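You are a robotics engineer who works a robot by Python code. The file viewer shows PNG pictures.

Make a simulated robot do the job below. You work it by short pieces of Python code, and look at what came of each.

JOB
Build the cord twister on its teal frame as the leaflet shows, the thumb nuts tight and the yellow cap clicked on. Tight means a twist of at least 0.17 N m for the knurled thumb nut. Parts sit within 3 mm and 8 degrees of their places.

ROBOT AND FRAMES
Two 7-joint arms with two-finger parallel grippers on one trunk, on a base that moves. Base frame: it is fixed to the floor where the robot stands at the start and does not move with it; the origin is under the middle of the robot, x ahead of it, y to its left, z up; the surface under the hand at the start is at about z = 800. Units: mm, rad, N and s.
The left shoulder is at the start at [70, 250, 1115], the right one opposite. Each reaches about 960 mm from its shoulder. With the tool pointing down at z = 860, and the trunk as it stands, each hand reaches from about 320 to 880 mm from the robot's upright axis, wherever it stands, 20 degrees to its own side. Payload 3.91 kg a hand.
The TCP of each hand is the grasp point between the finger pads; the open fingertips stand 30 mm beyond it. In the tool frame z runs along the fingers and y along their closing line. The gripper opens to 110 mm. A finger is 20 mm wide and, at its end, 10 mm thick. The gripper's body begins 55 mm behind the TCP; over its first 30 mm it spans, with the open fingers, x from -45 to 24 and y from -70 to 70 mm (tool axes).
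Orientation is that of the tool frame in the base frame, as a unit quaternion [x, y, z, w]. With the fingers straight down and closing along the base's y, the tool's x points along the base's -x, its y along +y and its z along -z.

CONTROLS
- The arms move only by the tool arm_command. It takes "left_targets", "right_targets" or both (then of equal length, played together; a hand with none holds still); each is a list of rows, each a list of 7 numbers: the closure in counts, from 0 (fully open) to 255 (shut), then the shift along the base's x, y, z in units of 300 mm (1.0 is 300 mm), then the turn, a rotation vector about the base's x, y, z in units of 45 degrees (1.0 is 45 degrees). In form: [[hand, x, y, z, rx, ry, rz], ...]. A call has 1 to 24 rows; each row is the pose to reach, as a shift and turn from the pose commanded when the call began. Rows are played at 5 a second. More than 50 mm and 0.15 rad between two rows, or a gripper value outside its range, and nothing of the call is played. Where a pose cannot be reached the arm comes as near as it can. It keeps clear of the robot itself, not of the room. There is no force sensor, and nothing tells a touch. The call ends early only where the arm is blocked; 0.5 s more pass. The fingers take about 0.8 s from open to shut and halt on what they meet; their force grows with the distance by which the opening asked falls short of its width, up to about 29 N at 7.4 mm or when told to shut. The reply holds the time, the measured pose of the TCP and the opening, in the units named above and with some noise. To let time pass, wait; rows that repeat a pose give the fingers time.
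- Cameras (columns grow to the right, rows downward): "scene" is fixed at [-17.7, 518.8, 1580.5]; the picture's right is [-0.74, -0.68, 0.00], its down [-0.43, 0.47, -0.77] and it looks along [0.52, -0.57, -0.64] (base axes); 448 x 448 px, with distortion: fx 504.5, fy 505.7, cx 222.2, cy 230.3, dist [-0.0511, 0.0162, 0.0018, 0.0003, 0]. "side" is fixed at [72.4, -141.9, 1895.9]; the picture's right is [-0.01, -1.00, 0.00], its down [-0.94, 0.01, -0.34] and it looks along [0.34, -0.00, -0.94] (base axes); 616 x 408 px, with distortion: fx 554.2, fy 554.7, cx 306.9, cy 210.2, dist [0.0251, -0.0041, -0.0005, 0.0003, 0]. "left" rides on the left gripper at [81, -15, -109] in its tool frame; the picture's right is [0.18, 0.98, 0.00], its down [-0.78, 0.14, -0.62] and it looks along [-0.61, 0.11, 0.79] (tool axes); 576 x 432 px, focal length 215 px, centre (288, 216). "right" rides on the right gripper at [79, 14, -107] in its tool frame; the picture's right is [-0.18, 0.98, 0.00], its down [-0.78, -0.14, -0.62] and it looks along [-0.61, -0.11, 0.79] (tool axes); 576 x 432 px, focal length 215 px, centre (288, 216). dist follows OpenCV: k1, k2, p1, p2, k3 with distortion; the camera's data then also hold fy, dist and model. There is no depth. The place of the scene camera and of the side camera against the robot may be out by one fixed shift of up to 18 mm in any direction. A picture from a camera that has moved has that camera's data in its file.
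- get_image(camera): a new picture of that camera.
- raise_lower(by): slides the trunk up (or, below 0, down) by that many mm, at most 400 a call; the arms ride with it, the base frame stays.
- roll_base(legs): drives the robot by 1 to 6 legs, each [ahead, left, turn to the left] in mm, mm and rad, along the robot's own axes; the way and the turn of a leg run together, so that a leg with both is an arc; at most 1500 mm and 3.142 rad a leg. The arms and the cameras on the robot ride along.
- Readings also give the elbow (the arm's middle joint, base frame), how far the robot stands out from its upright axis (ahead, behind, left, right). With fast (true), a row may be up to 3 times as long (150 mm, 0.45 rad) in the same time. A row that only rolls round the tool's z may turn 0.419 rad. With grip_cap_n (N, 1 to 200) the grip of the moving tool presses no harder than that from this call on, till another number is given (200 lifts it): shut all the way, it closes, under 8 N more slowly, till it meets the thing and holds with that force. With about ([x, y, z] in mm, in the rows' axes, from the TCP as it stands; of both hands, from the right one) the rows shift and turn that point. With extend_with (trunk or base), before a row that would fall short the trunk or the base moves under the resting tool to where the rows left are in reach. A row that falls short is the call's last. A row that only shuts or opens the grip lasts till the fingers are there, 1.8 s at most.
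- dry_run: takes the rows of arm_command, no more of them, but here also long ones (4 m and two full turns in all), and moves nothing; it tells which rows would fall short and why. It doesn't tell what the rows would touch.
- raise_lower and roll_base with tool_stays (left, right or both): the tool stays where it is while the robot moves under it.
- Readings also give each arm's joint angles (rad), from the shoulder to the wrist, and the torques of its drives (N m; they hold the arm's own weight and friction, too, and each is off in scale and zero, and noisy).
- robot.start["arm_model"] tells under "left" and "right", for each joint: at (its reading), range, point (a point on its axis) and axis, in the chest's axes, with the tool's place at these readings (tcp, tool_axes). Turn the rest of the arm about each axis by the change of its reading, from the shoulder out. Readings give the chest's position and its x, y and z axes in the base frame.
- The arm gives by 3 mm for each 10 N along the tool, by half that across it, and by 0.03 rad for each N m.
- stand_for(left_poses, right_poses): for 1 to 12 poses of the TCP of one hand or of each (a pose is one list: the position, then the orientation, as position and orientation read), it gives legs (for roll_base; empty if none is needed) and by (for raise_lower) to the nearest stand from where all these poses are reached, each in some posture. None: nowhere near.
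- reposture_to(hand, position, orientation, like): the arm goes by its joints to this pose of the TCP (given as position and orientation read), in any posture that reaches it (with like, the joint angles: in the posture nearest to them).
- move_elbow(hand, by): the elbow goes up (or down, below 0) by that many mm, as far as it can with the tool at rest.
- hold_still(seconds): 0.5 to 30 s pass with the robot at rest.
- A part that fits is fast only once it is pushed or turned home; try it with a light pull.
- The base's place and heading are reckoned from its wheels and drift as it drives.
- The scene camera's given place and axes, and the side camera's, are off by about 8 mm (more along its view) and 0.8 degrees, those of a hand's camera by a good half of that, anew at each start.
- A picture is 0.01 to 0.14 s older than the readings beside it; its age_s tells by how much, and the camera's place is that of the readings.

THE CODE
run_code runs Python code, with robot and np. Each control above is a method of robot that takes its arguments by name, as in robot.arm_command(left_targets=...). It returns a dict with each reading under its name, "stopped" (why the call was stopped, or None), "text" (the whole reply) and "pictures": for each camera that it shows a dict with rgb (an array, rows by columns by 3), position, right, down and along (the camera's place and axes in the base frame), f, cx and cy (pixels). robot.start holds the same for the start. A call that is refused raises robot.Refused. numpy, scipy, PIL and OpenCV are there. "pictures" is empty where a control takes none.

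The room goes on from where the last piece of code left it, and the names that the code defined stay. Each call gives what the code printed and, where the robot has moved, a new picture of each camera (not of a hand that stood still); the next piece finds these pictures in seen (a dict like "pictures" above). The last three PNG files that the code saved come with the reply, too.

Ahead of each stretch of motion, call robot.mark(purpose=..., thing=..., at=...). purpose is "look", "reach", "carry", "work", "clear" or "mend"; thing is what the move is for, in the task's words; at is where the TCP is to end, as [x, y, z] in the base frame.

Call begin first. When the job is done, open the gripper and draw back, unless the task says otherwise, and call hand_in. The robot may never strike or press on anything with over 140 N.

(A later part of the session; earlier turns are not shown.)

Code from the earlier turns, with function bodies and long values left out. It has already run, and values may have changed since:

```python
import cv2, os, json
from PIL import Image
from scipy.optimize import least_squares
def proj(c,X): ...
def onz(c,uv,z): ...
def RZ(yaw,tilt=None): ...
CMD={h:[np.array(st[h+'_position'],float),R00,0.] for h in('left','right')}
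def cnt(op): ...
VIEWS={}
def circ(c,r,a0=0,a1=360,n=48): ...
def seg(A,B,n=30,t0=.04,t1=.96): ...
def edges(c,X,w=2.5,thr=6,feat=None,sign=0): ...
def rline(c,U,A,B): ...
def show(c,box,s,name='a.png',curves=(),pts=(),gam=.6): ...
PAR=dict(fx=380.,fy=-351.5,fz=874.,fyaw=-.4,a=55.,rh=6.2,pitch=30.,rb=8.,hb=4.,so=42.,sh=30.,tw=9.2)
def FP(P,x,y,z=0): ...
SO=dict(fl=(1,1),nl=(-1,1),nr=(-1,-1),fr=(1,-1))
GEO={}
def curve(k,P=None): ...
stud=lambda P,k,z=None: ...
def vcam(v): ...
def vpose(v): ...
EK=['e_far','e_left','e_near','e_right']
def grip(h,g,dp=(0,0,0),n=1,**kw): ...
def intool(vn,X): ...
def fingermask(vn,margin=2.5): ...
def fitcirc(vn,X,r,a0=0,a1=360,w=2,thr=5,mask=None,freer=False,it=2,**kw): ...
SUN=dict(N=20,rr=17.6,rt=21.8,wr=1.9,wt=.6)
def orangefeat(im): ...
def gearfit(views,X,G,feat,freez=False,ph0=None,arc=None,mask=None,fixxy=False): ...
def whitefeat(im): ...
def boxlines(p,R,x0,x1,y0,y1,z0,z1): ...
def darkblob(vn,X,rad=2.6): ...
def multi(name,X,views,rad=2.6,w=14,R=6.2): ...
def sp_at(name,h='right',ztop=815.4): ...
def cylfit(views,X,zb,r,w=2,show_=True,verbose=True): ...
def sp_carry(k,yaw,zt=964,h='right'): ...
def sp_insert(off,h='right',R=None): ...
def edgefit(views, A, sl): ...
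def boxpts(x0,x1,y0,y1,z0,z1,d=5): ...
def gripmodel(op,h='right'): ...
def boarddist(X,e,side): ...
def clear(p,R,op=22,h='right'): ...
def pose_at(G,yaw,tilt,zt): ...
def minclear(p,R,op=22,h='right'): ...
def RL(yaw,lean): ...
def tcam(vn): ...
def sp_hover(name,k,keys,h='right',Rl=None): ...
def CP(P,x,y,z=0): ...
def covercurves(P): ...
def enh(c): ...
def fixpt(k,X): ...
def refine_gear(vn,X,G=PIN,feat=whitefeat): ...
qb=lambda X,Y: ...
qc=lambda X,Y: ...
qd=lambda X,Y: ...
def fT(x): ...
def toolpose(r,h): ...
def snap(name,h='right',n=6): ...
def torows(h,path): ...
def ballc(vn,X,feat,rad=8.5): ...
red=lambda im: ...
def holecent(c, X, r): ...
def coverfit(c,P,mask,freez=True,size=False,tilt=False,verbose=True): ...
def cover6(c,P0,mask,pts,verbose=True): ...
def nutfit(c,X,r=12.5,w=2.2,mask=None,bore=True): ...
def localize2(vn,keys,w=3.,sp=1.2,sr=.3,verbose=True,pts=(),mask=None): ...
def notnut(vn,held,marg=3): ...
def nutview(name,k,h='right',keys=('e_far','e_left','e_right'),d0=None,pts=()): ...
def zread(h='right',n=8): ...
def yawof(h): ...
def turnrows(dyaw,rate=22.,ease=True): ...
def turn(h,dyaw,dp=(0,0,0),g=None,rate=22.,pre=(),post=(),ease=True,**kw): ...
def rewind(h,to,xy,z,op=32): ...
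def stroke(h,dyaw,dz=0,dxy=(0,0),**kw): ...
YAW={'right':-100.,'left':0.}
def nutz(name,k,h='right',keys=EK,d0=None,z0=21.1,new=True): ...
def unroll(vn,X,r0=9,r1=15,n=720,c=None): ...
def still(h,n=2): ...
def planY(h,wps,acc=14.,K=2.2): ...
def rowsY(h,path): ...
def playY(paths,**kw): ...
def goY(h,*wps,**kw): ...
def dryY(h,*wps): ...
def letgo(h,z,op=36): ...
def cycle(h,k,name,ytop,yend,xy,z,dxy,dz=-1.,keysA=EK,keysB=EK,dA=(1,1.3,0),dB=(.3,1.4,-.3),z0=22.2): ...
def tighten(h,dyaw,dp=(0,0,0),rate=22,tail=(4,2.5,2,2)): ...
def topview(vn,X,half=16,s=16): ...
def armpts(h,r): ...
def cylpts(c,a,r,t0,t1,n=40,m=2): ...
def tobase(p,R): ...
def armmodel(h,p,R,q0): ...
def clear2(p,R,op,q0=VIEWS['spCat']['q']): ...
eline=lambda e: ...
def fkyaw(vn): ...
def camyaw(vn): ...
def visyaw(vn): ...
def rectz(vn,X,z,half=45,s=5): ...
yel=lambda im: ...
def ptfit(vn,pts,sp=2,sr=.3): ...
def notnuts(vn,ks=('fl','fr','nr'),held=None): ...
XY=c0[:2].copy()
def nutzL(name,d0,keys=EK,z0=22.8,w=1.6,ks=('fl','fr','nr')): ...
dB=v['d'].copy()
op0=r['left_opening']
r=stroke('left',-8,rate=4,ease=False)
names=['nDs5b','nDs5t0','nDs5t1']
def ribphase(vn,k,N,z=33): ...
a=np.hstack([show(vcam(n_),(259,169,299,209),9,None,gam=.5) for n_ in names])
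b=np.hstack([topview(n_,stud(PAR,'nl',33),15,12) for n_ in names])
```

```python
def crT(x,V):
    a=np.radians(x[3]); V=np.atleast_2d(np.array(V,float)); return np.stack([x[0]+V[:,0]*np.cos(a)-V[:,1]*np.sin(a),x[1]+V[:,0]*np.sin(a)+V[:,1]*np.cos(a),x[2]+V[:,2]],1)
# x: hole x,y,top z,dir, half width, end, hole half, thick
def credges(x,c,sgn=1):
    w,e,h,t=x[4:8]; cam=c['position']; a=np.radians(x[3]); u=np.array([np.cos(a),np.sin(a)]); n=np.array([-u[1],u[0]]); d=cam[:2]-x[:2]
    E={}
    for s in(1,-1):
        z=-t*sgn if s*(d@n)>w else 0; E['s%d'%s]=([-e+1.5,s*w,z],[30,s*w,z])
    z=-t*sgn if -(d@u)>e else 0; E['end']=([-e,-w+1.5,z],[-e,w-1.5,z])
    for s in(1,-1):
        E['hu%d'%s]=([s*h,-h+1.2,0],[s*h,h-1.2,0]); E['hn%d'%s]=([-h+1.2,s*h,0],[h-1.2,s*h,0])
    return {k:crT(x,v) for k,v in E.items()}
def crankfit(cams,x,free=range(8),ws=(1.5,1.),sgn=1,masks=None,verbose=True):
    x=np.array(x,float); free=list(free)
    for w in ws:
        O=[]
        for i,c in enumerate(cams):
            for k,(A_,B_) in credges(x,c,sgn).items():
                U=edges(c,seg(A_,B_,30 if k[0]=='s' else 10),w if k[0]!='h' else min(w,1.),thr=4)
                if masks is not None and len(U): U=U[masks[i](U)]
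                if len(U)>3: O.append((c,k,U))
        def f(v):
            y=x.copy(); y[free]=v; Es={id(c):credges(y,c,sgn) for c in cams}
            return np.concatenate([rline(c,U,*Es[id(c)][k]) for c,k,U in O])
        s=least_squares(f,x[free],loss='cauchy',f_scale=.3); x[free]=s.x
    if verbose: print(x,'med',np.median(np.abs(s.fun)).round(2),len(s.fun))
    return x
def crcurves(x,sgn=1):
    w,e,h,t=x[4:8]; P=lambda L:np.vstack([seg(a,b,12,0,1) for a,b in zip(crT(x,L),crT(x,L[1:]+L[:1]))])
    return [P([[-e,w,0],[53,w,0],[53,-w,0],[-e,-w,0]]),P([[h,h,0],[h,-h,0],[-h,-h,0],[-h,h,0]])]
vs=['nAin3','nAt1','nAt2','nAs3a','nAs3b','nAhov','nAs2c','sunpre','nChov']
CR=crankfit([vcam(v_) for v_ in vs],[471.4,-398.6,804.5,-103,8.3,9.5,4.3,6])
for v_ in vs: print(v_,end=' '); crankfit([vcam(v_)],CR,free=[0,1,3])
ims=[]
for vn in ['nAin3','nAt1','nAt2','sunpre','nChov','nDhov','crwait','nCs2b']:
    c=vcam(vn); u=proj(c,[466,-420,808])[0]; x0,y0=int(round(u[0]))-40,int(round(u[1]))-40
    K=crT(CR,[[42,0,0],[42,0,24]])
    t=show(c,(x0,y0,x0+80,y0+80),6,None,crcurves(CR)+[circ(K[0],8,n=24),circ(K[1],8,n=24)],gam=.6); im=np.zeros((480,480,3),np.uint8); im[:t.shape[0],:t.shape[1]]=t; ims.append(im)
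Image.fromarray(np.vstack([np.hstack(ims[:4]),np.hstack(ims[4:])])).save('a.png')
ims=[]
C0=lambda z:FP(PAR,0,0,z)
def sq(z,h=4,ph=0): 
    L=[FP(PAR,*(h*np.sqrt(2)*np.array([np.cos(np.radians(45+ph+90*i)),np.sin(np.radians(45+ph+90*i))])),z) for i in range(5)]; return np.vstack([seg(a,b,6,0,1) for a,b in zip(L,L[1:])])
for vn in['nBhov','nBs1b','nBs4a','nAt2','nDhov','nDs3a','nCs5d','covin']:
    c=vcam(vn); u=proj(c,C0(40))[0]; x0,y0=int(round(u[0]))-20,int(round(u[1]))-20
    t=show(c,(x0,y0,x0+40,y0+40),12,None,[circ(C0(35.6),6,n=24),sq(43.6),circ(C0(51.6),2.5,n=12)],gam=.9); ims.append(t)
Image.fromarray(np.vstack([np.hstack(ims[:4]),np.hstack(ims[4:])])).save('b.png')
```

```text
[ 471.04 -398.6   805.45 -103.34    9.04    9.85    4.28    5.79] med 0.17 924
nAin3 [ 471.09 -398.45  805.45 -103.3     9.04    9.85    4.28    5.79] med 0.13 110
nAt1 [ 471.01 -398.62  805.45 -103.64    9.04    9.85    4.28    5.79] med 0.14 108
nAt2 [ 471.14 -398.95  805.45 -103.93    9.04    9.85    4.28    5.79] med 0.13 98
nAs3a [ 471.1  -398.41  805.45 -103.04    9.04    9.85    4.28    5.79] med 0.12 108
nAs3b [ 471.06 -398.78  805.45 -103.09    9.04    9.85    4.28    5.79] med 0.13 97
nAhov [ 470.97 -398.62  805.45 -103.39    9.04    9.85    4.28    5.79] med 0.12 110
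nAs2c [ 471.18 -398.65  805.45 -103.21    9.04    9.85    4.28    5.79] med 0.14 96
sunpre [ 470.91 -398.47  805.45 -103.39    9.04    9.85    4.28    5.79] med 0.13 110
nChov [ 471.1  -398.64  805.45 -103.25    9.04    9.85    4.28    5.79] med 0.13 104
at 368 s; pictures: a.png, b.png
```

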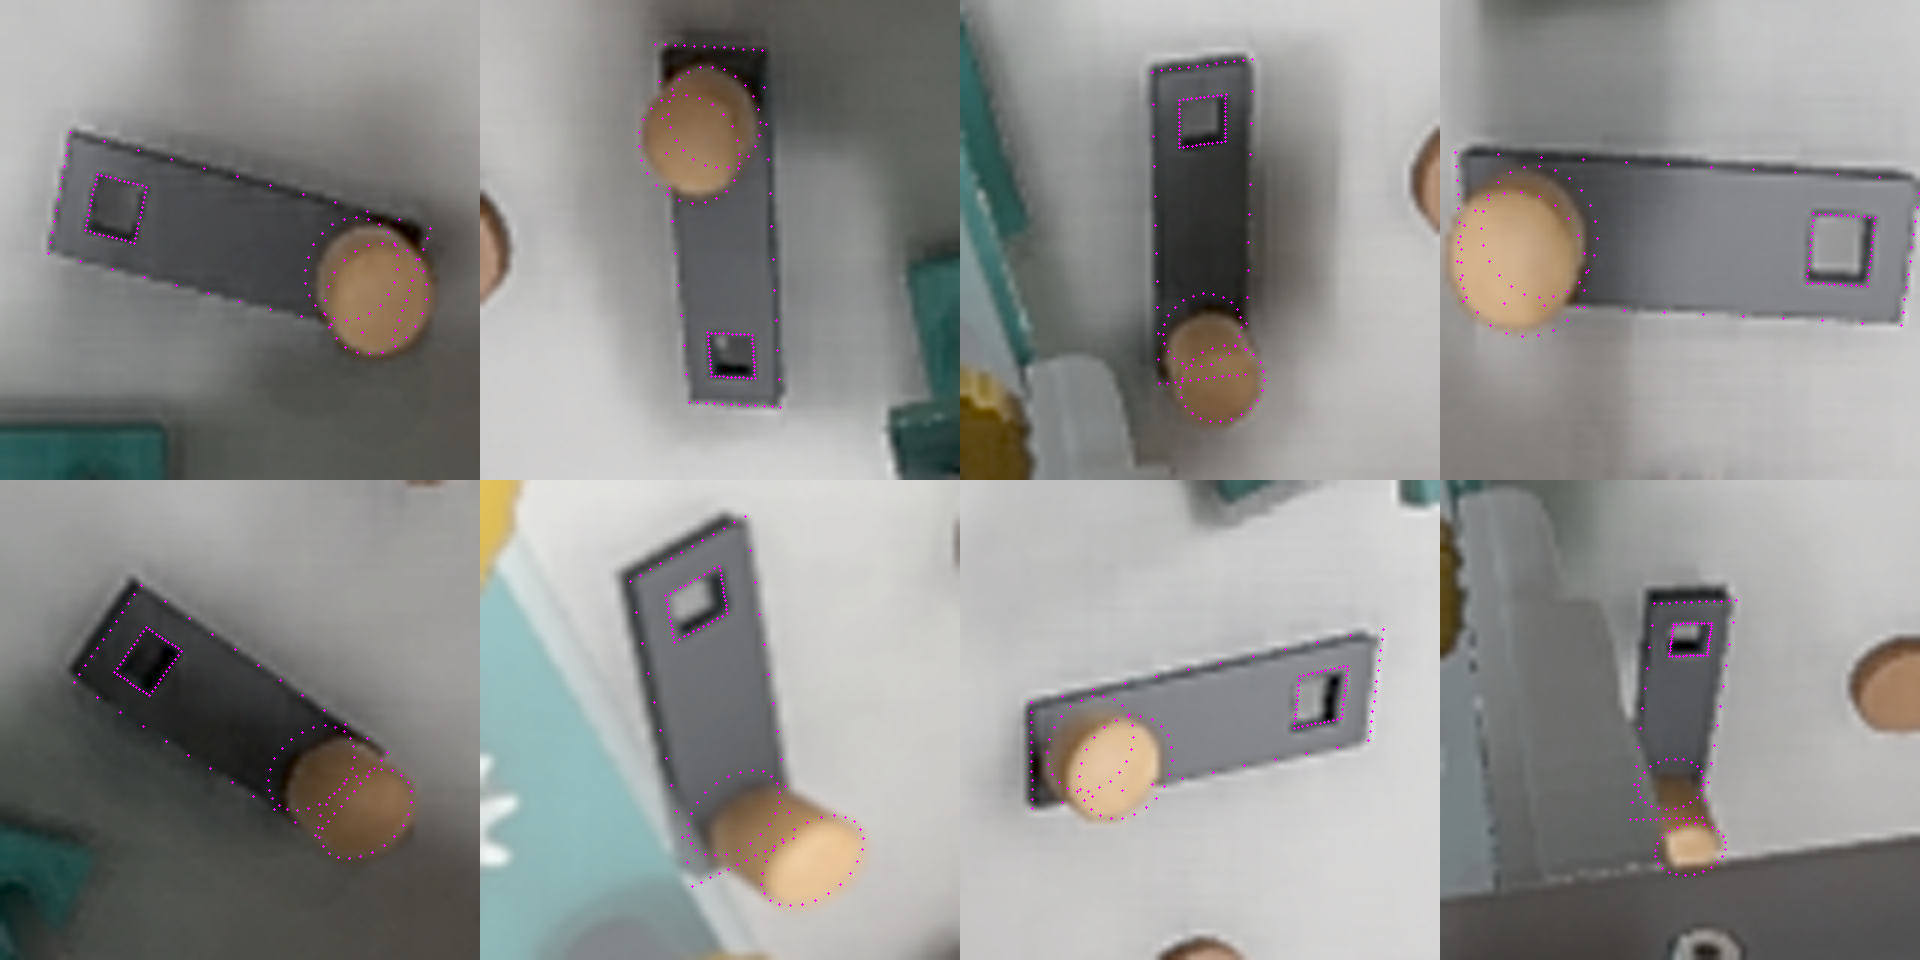

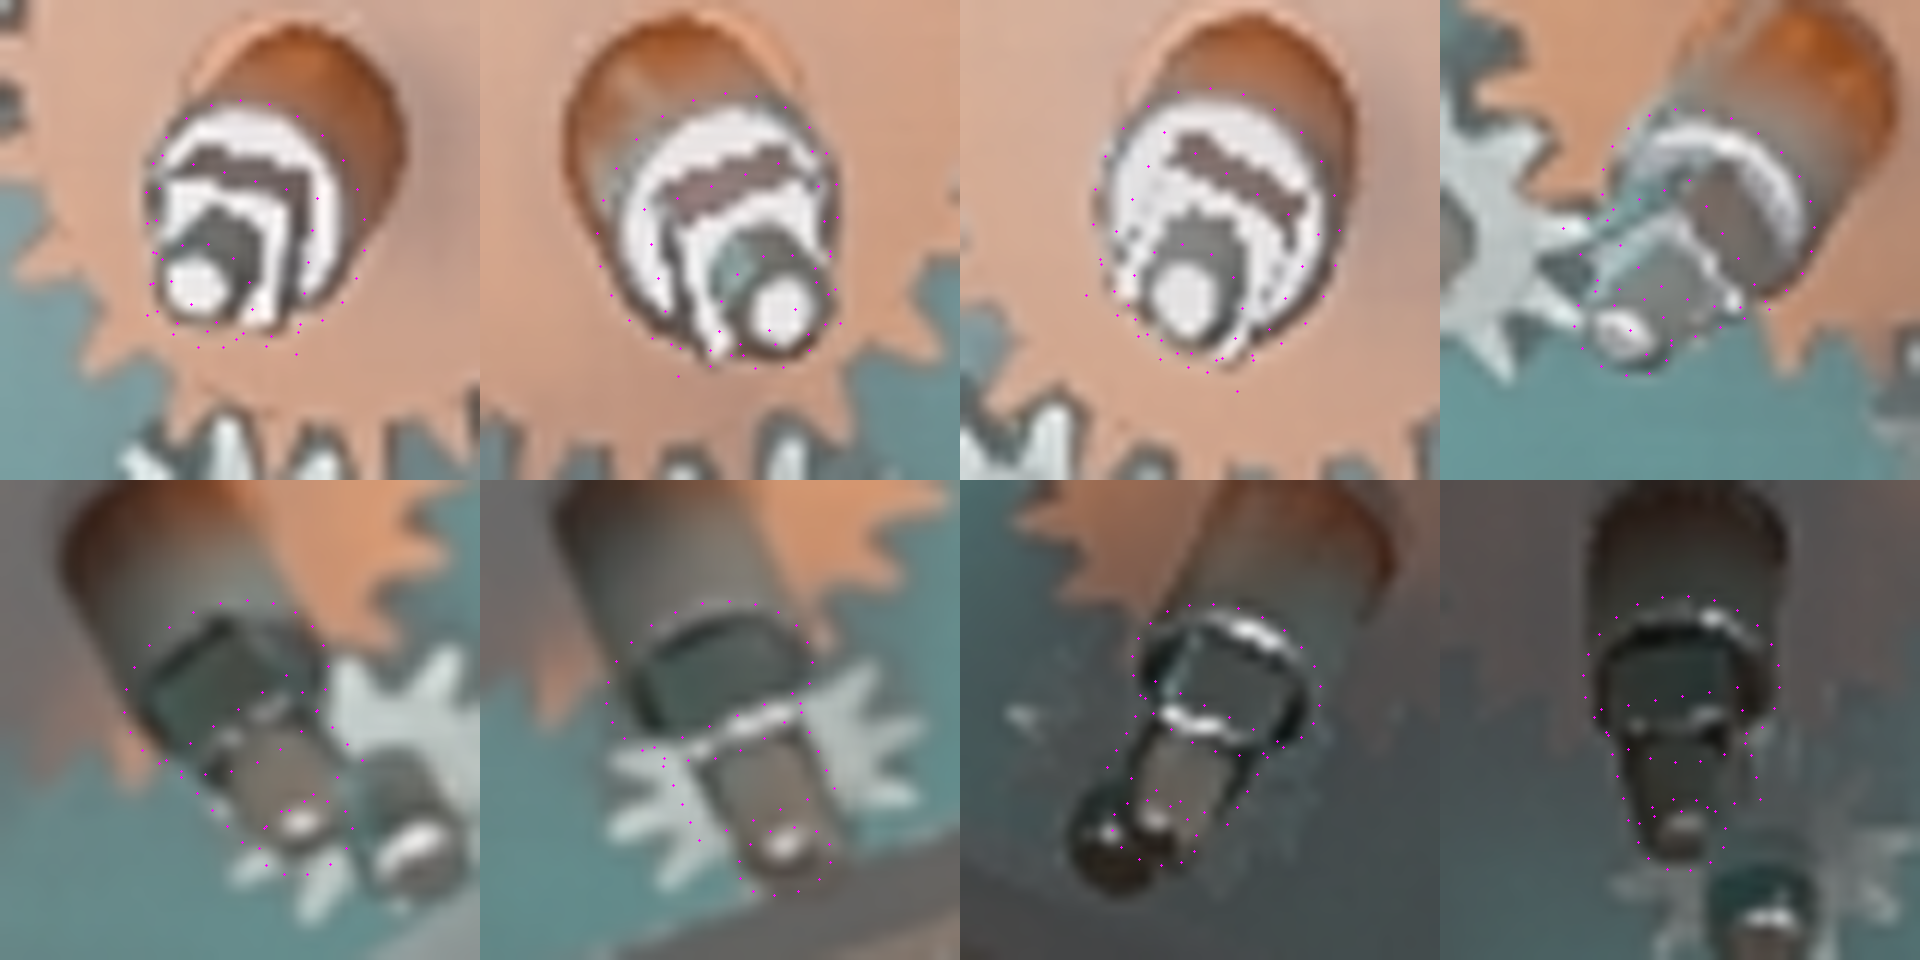

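```python
print(SUN)
def rectf(vn,X,half=10,s=22,gam=1.):
    c=vcam(vn); a,b=np.meshgrid(np.arange(half,-half,-1/s),np.arange(half,-half,-1/s))
    P=np.stack([X[0]+b,X[1]+a,X[2]+0*a],-1); u=proj(c,P.reshape(-1,3)).reshape(*a.shape,2).astype(np.float32)
    im=np.ascontiguousarray((255*(cv2.remap(c['rgb'],u[...,0],u[...,1],cv2.INTER_CUBIC)/255.)**gam).astype(np.uint8))
    def draw(Q,col=(255,0,255)):
        for q in Q: cv2.circle(im,(int(round((X[1]+half-q[1])*s)),int(round((X[0]+half-q[0])*s))),1,col,-1)
    return im,draw
vs=['nBhov','nBin','nBs1b','nBs4a']
rows=[]
for z,Q in((36,lambda:np.vstack([circ(C0(36),6),sq(36)])),(42,lambda:np.vstack([sq(42),circ(C0(42),2.5,n=16)])),(50,lambda:circ(C0(50),2.5,n=16))):
    row=[]
    for vn in vs:
        im,draw=rectf(vn,C0(z),half=9,s=20); draw(Q()); row.append(im)
    rows.append(np.hstack(row))
Image.fromarray(np.vstack(rows)).save('a.png')
```

```text
{'N': 20, 'rr': 17.6, 'rt': 21.8, 'wr': 1.9, 'wt': 0.6}
at 368 s; pictures: a.png
```

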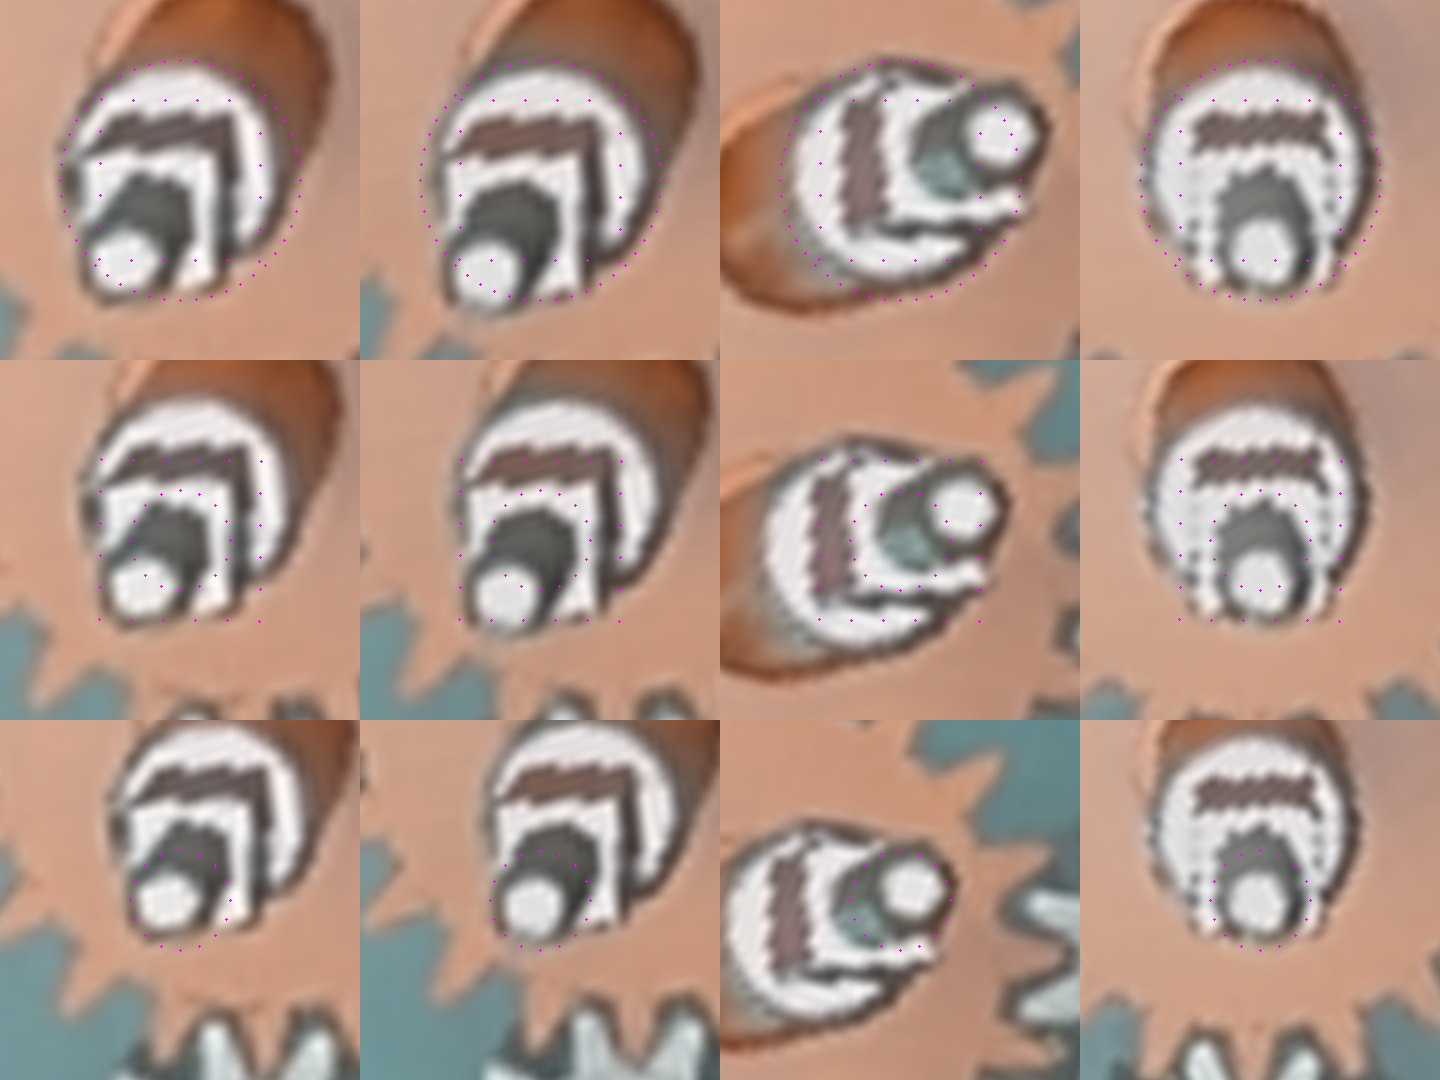

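```python
for vn in['nBhov','nBs1b','nBs4a','nBs4b','nAs3b','nAs5d']:
    print(vn,gearfit([vn],C0(13.7),SUN,orangefeat,ph0=0.5))
for vn in['sunin','p1in','covin']:
    print(vn,gearfit([vn],C0(13.7),SUN,orangefeat,ph0=0.5))
ctr=crT(CR,[[21.2,0,0]])[0]; yawc=CR[3]+90; print(ctr,yawc)
def obstacles():
    O={'cover':np.array([FP(PAR,x,y,z) for x,y,z in boxpts(-53.5,53.5,-53.5,53.5,16,20,3)]),'plate':np.array([FP(PAR,x,y,z) for x,y,z in boxpts(-55,55,-55,55,-5,0,3)])}
    O['nuts']=np.vstack([circ(stud(PAR,k,z),r_,n=24) for k in SO for z,r_ in((33,12.6),(33,8),(33,3),(24,12.6),(28,12.6))])
    O['shaft']=np.vstack([circ(C0(z),r_,n=12) for z,r_ in((51.5,2.5),(46,2.5),(42,5),(36,6),(30,6))])
    return O
from scipy.spatial import cKDTree
OBT={k:cKDTree(v) for k,v in obstacles().items()}
def frameclear(p,R,op,h='right'):
    out=[(float(t.query(p+R.apply(V))[0].min().round(1)),k,ko) for k,V in gripmodel(op,h).items() for ko,t in OBT.items()]
    return sorted(out)[:3]
print(frameclear(np.r_[ctr[:2],831.],RZ(yawc),76))
wR=[dict(p=[467,-455,925],g=cnt(76),r=35),dict(p=[ctr[0],ctr[1]-1.2,890],yaw=yawc,v=30,r=15),dict(p=[ctr[0],ctr[1]-1.2,864],v=20)]
for p_,y_,g_ in planY('right',wR): print(p_,frameclear(p_,RZ(y_),110*(1-g_/255))[0])
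wL=[dict(p=[CMD['left'][0][0],CMD['left'][0][1],975],v=30,r=20),dict(p=[400,120,990],yaw=0)]
dryY('right',*wR); dryY('left',*wL)
```

```text
nBhov (array([ 379.59, -351.43,  890.09]), np.float64(0.7892769279667735), np.float64(0.9775378035405686))
nBs1b (array([ 379.75, -351.88,  890.09]), np.float64(0.7542406326144782), np.float64(0.9826164187088336))
nBs4a (array([ 379.6 , -351.67,  890.09]), np.float64(0.7862829180979386), np.float64(0.9812079221368337))
nBs4b (array([ 379.68, -351.86,  890.09]), np.float64(0.7510349403160281), np.float64(0.9807312752982625))
nAs3b (array([ 379.63, -351.72,  890.09]), np.float64(0.7157050854037517), np.float64(0.8629510742600139))
nAs5d (array([ 379.56, -351.73,  890.09]), np.float64(0.813985445790445), np.float64(0.8145320585895179))
sunin (array([ 379.17, -351.22,  890.09]), np.float64(-0.0033971778453473073), np.float64(0.272128647086498))
p1in (array([ 379.63, -351.86,  890.09]), np.float64(1.0005703601606788), np.float64(0.8710421464430395))
covin (array([ 379.65, -351.61,  890.09]), np.float64(0.6886100580652568), np.float64(0.7931587613837036))
[ 466.15 -419.23  805.45] -13.33982899764952
[(12.1, 'body', 'cover'), (13.2, 'body', 'nuts'), (14.1, 'body', 'plate')]
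[ 467.87 -520.    959.67] (94.4, 'fing', 'nuts')
[ 467.6  -499.68  948.83] (69.9, 'fing', 'cover')
[ 467.19 -469.5   932.5 ] (40.0, 'fing', 'cover')
[ 466.71 -443.35  912.94] (31.9, 'fing', 'plate')
[ 466.26 -425.09  893.04] (31.1, 'fing', 'plate')
[ 466.15 -420.43  873.51] (23.4, 'body', 'nuts')
[ 466.15 -420.43  864.  ] (16.6, 'body', 'nuts')
7 rows; every row is in reach
14 rows; every row is in reach
at 368 s; pictures: scene, side
```

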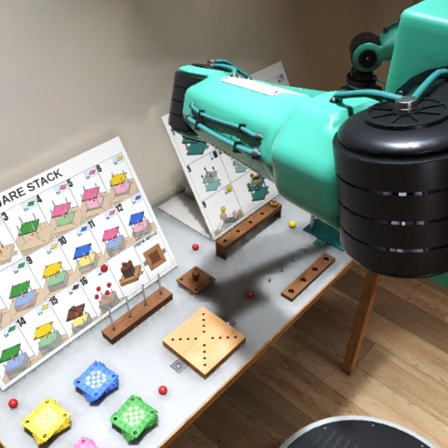

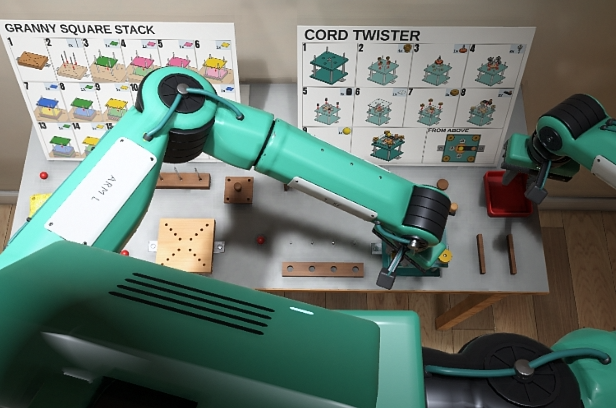

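```python
ims=[]
Rg=RZ(yawc); pg=np.r_[ctr[:2],831.]
F=pg+Rg.apply(gripmodel(72)['fing'])
for vn in['nAin3','nAt2','crwait','nBs1b']:
    row=[]
    for z in(799,820):
        im,draw=rectf(vn,[470,-460,z],half=50,s=4.5,gam=.7); draw(F[np.abs(F[:,2]-(z+1))<2.6],(0,255,255)); draw(np.array([[x,y,z] for x in range(420,521,10) for y in range(-510,-409,10)]),(255,255,0)); row.append(im)
    ims.append(np.vstack(row))
Image.fromarray(np.hstack(ims)).save('a.png')
```

```text
at 368 s; pictures: a.png
```

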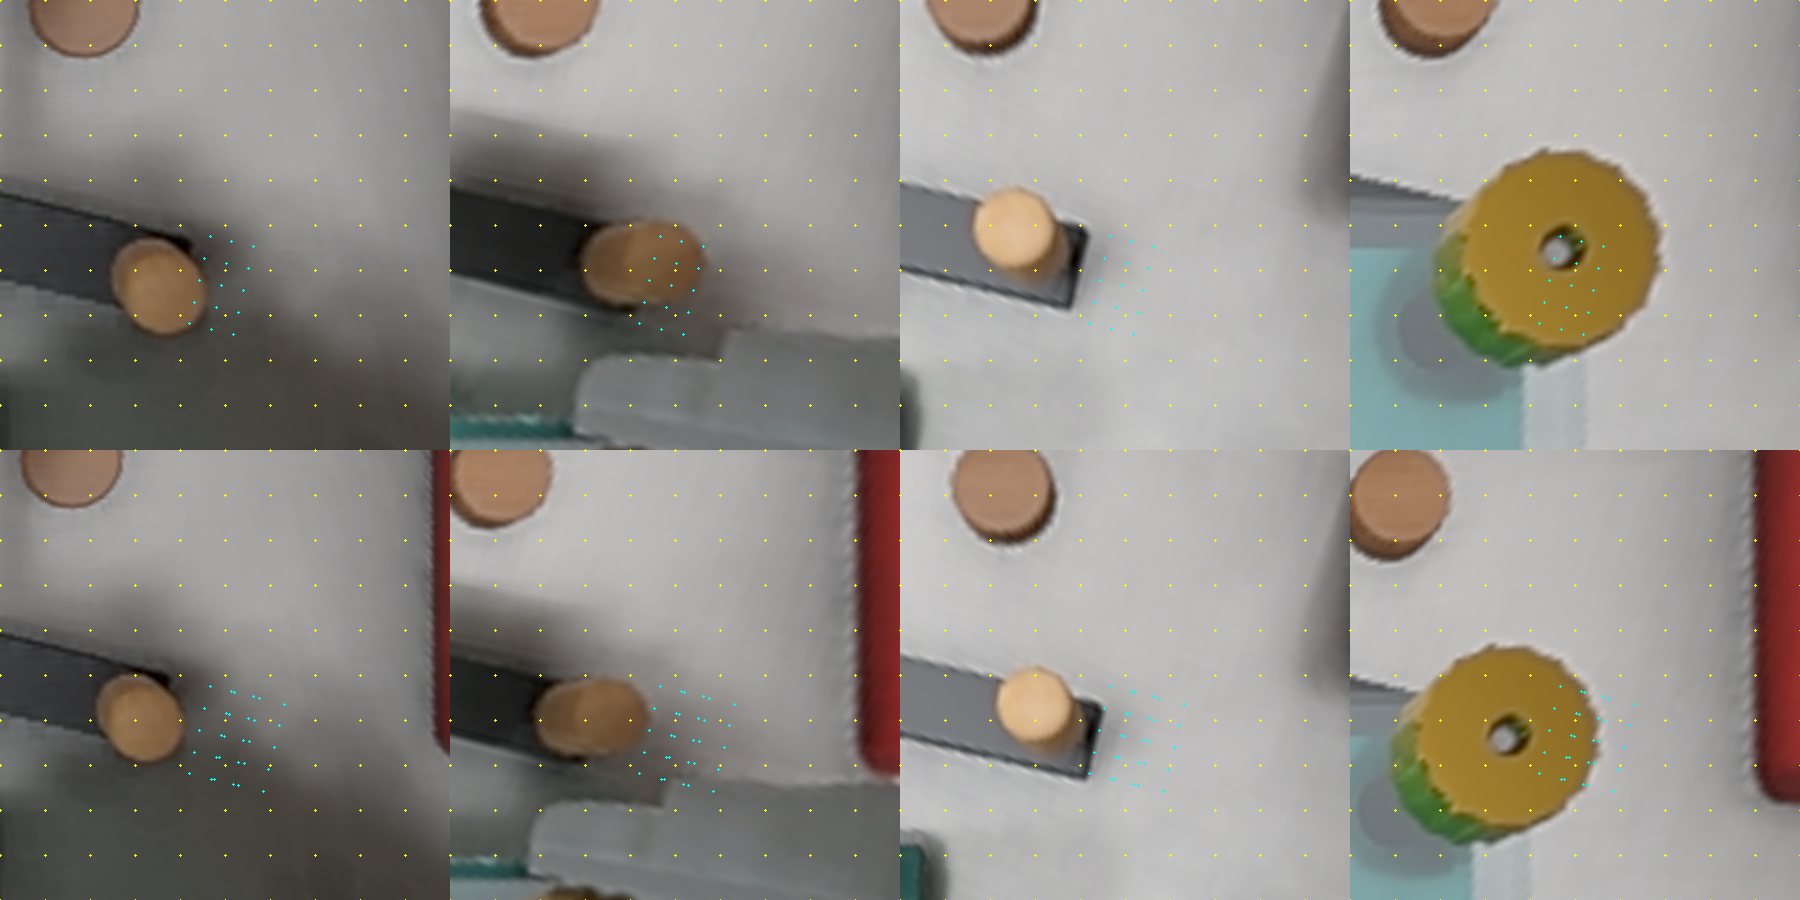

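```python
robot.mark(purpose='clear',thing='thumb nut',at=[400,120,990])
letgo('left',932.9,34)
wL=[dict(p=[CMD['left'][0][0],CMD['left'][0][1],975],v=30,r=20),dict(p=[400,120,990],yaw=0)]
wR[0]['g']=cnt(74)
pl=planY('left',wL); pr=planY('right',wR); pr=[(CMD['right'][0].copy(),YAW['right'],CMD['right'][2])]*5+pr
robot.mark(purpose='reach',thing='crank',at=[ctr[0],ctr[1],831])
r=playY({'left':pl,'right':pr})
v=snap('crpre'); c=vcam('crpre')
m=fingermask('crpre',1)
X=crankfit([c],CR,free=[0,1,3],ws=(2.2,1.),masks=[m]); print(vpose('crpre')[0],'vs cmd',vpose('crpre')[0]-CMD['right'][0])
print('centre in tool',intool('crpre',crT(X,[[21,0,0]])[0]))
show(c,(200,100,380,240),6,'a.png',crcurves(X),gam=.6)
```

```text
l t 368.8 pos [ 337.28 -309.26  931.7 ] err [-1.21  0.47 -1.2 ] rot err [0.04 0.11 0.16] open 33.5 stop None
   yaw -41.0 q [1.319, -0.335, -1.965, 1.478, -1.792, 1.248, -1.957] T7 -0.04 elbow [429.9, 29.0, 1244.0]
l t 372.5 pos [398.85 119.36 989.6 ] err [-1.15 -0.64 -0.4 ] rot err [ 0.11 -0.34  0.13] open 33.5 stop None
   yaw 0.0 q [1.534, 0.815, -2.073, 2.25, -1.95, 1.187, -1.623] T7 -0.11 elbow [354.4, 461.1, 1327.3]
r t 372.5 pos [ 465.32 -420.02  864.4 ] err [-0.83  0.4   0.4 ] rot err [ 0.15  0.33 -0.2 ] open 73.4 stop None
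   yaw -13.3 q [0.923, 1.072, -1.559, 1.84, 1.098, -1.134, 1.11] T7 0.35 elbow [237.6, -664.6, 1220.8]
[ 467.23 -396.66  805.45 -120.14    9.04    9.85    4.28    5.79] med 0.21 10
[ 465.56 -419.83  864.98] vs cmd [-0.59  0.59  0.98]
centre in tool [ 9.41  2.68 59.6 ]
at 373 s; pictures: scene, right, left, side, a.png
```

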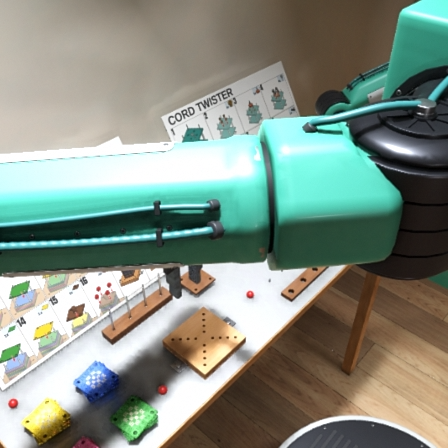

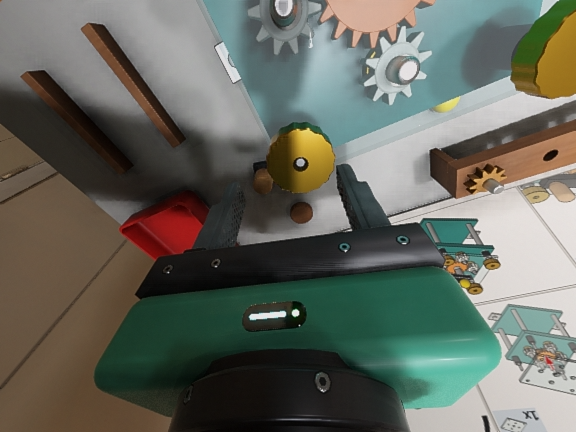

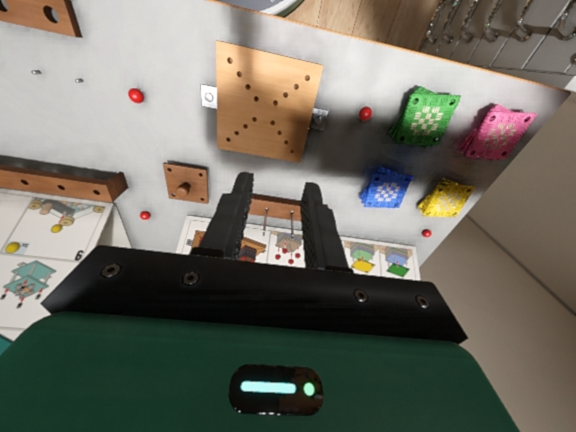

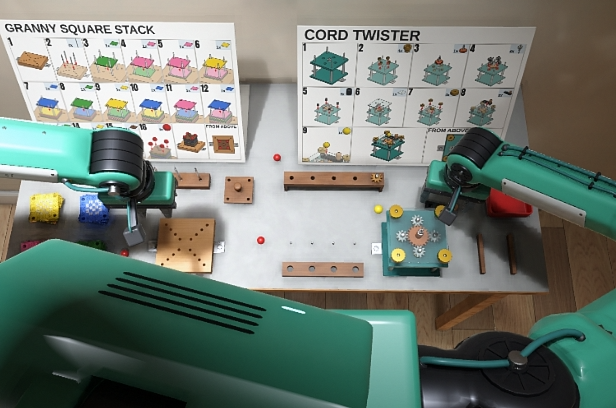

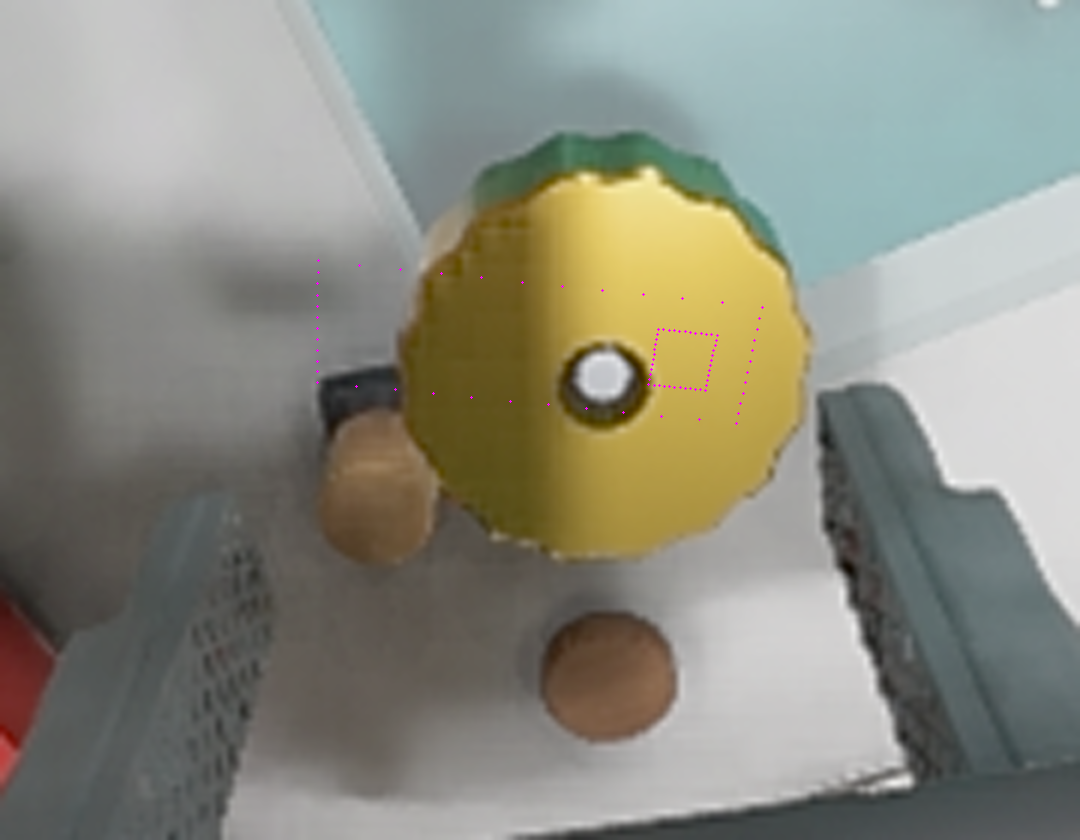

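```python
for k in SO: GEO['n_'+k]=('c',(lambda k:(lambda P:(stud(P,k,33),12.15)))(k))
print(GEO['h_far'][1](PAR))
VIEWS['crpre']['d']=np.array([.3,1.2,0,0,0,0])
p,R=localize2('crpre',['e_far','e_right'],w=2.5,mask=notnuts('crpre',('fl','fr')),pts=[(stud(PAR,'fr',33),np.array([200+603.5/6-.5,100+384.5/6-.5])),(stud(PAR,'fr',30),np.array([200+602.5/6-.5,100+376.5/6-.5]))])
print('centre in tool',intool('crpre',crT(CR,[[20.8,0,0]])[0]),'yaw err',np.degrees((R*CMD['right'][1].inv()).as_rotvec()))
K=crT(CR,[[42,0,24]])[0]
show(vcam('crpre'),(180,20,480,240),4.5,'a.png',crcurves(CR)+[curve(k) for k in('e_far','e_right','n_fr')]+[circ(K,8,n=24),circ(FP(PAR,30,0,23.6),3,n=12)],gam=.6)
```

```text
(array([ 409.36, -351.91,  876.39]), np.float64(6.033862304701178))
crpre pose [ 465.25 -418.52  865.93] d [-0.31  1.31  0.95] [-0.01 -0.15 -0.15] vs cmd [-0.9   1.9   1.93] sd [0.44 0.23 0.9 ] [('e_far', 34, 0.13), ('e_right', 21, 0.14)]
centre in tool [-1.28 -0.21 60.48] yaw err [ 0.18  0.2  -0.36]
at 373 s; pictures: a.png
```

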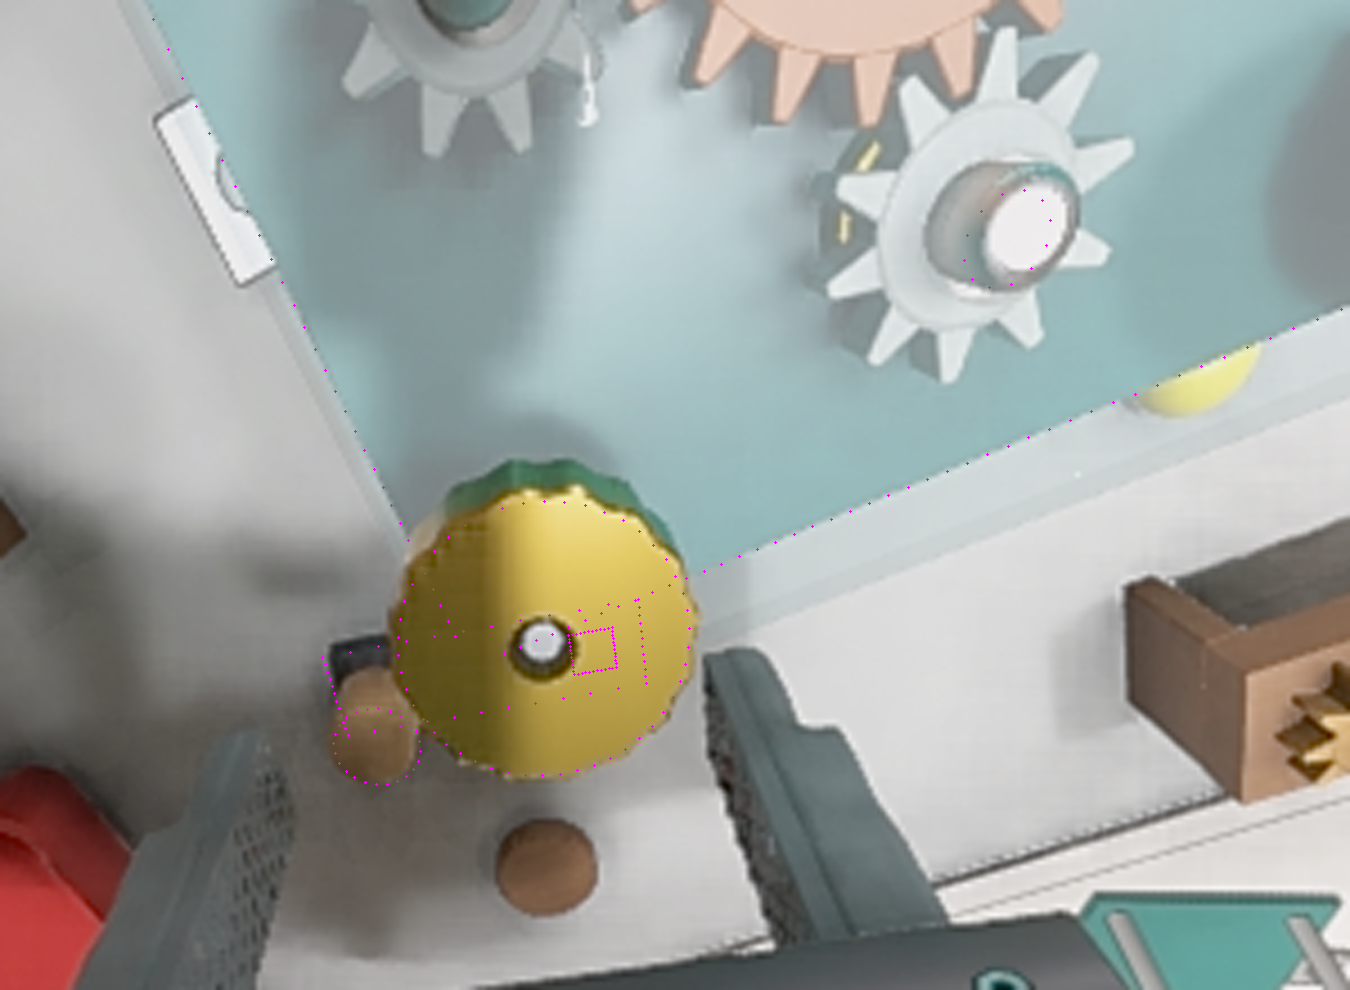

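```python
c0=CMD['right'][0]+[1.1,-.3,0]
r=goY('right',dict(p=[c0[0],c0[1],850],yaw=yawc+.3,v=12,r=4),dict(p=[c0[0],c0[1],830.3],v=9))
v=snap('crat'); v['d']=np.array([0,1.2,.5,0,0,0])
print(vpose('crat')[0])
show(vcam('crat'),(160,60,460,280),4,'a.png',crcurves(CR)+[curve(k) for k in('e_far','e_right','n_fr')],gam=.6)
if r['right_position'][2]<833:
    r=grip('right',255); snap('crheld0'); 
    show(vcam('crheld0'),(160,60,460,280),4,'b.png',gam=.6)
```

```text
r t 373.8 pos [ 467.72 -419.12  830.4 ] err [0.47 1.6  0.1 ] rot err [-0.23  0.03 -0.15] open 73.4 stop None
   yaw -13.0 q [0.88, 1.028, -1.567, 1.768, 1.059, -1.084, 1.1] T7 0.31 elbow [241.8, -651.2, 1205.1]
[ 467.95 -418.44  831.54]
r t 374.7 pos [ 466.82 -420.22  829.7 ] err [-0.43  0.5  -0.6 ] rot err [-0.09  0.24 -0.04] open 60.9 stop None
at 375 s; pictures: scene, right, side, a.png, b.png
```

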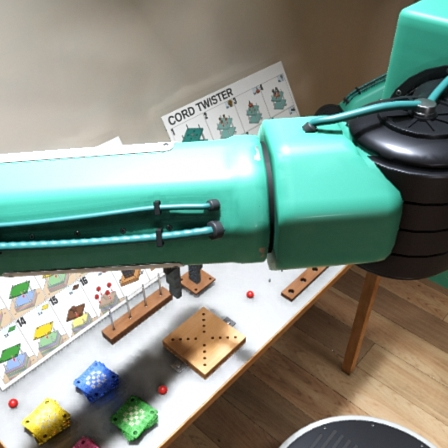

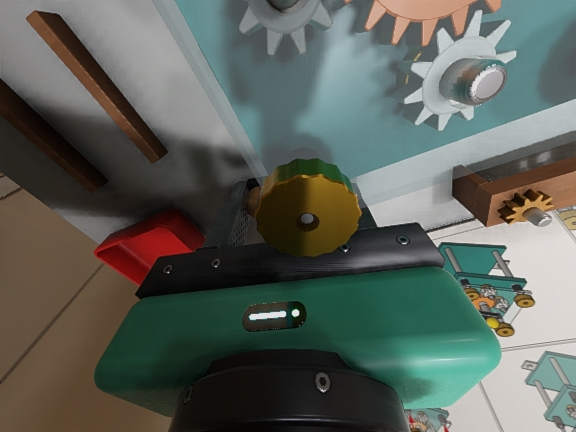

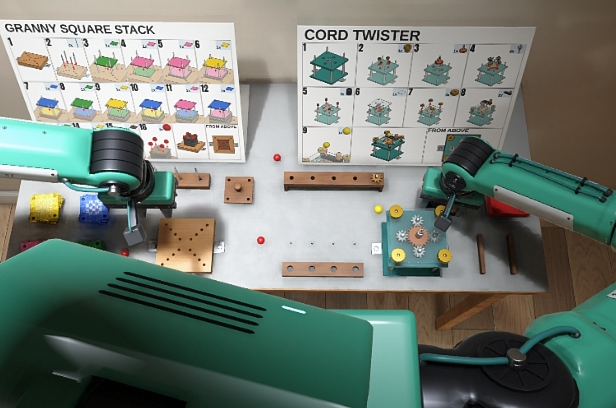

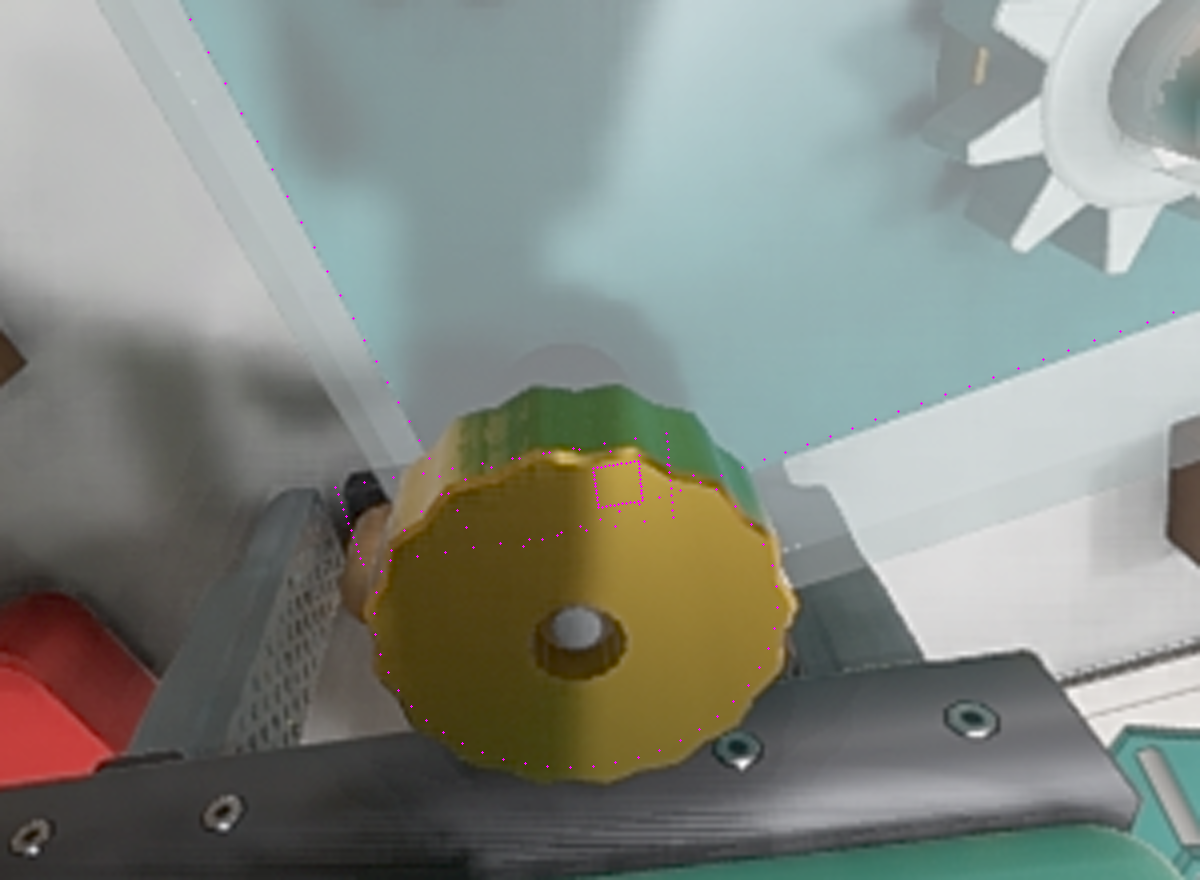

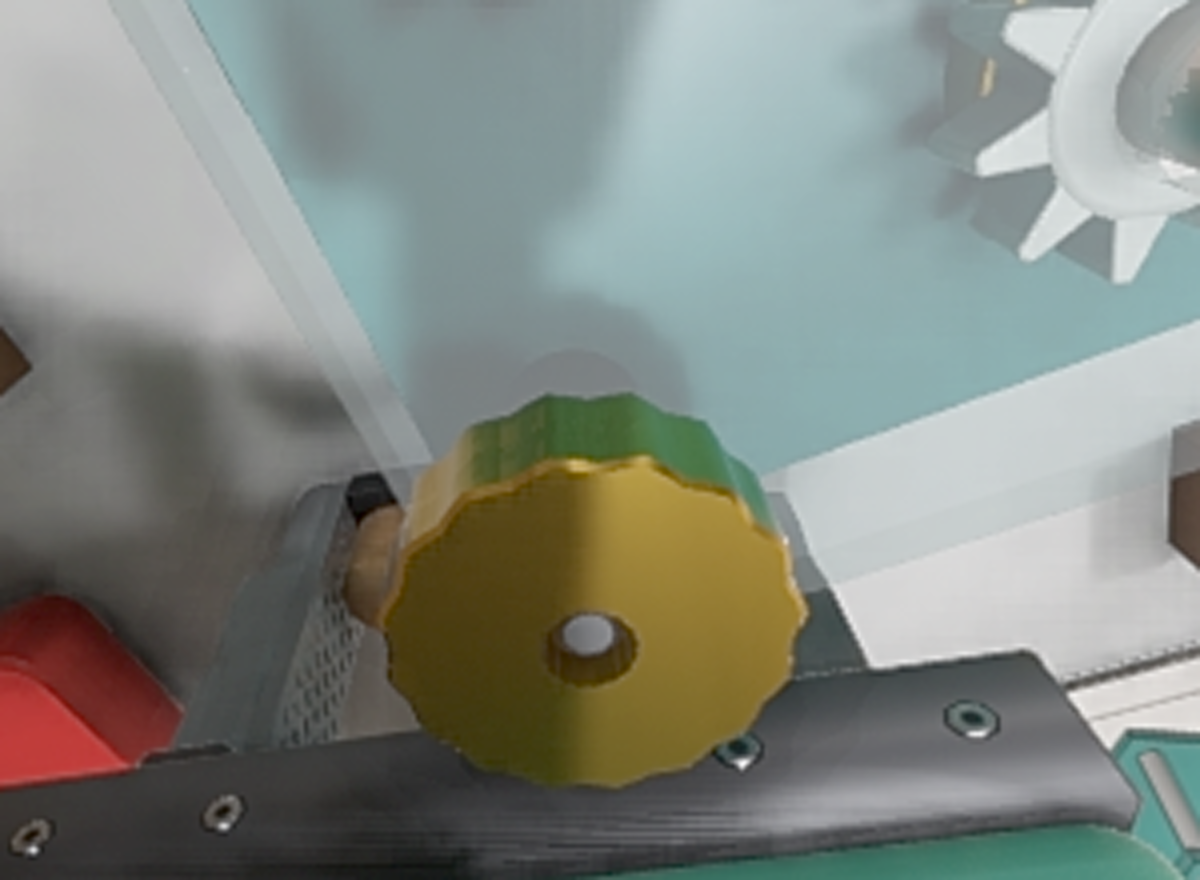

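```python
VIEWS['crheld0']['d']=np.array([-.5,1.2,.8,0,0,0])
p,R=localize2('crheld0',['e_far','e_right'],w=3,mask=notnuts('crheld0',('fl','fr')),pts=[(stud(PAR,'fr',33),np.array([160+591/4-.5,60+649/4-.5]))])
print('hole in tool',intool('crheld0',CR[:3]))
SUNC=np.array([379.63,-351.72]); PH=.77
T=np.r_[SUNC-RZ(PH).apply([0,20.5,0])[:2]-[-.3,1.8],965.]
w=[dict(p=[467.2,-420.7,974],v=30,r=32),dict(p=[T[0],T[1],972],yaw=PH+.15,v=30,r=7),dict(p=T,v=8)]
if dryY('right',*w):
    robot.mark(purpose='carry',thing='crank',at=[T[0],T[1]+1.8,943])
    r=goY('right',*w)
    v=snap('crhov'); v['d']=np.array([0,1.2,0,0,0,0])
    show(vcam('crhov'),(190,60,410,240),6,'a.png',[curve(k) for k in EK]+[curve('n_'+k) for k in SO],gam=.6)
```

```text
crheld0 pose [ 467.26 -419.08  829.86] d [ 0.02  1.26 -0.48] [-0.04 -0.02 -0.02] vs cmd [ 0.02  1.65 -0.44] sd [0.48 0.29 0.73] [('e_far', 30, 0.01), ('e_right', 21, 0.23)]
hole in tool [ 0.9  20.85 24.37]
10 rows; every row is in reach
r t 377.1 pos [ 379.6  -373.15  965.4 ] err [-0.6   0.87  0.4 ] rot err [ 0.23  0.   -0.21] open 60.9 stop None
   yaw 0.9 q [1.007, 1.203, -1.56, 2.265, 1.073, -1.314, 1.117] T7 0.27 elbow [203.9, -688.0, 1259.1]
at 377 s; pictures: scene, right, side, a.png
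```

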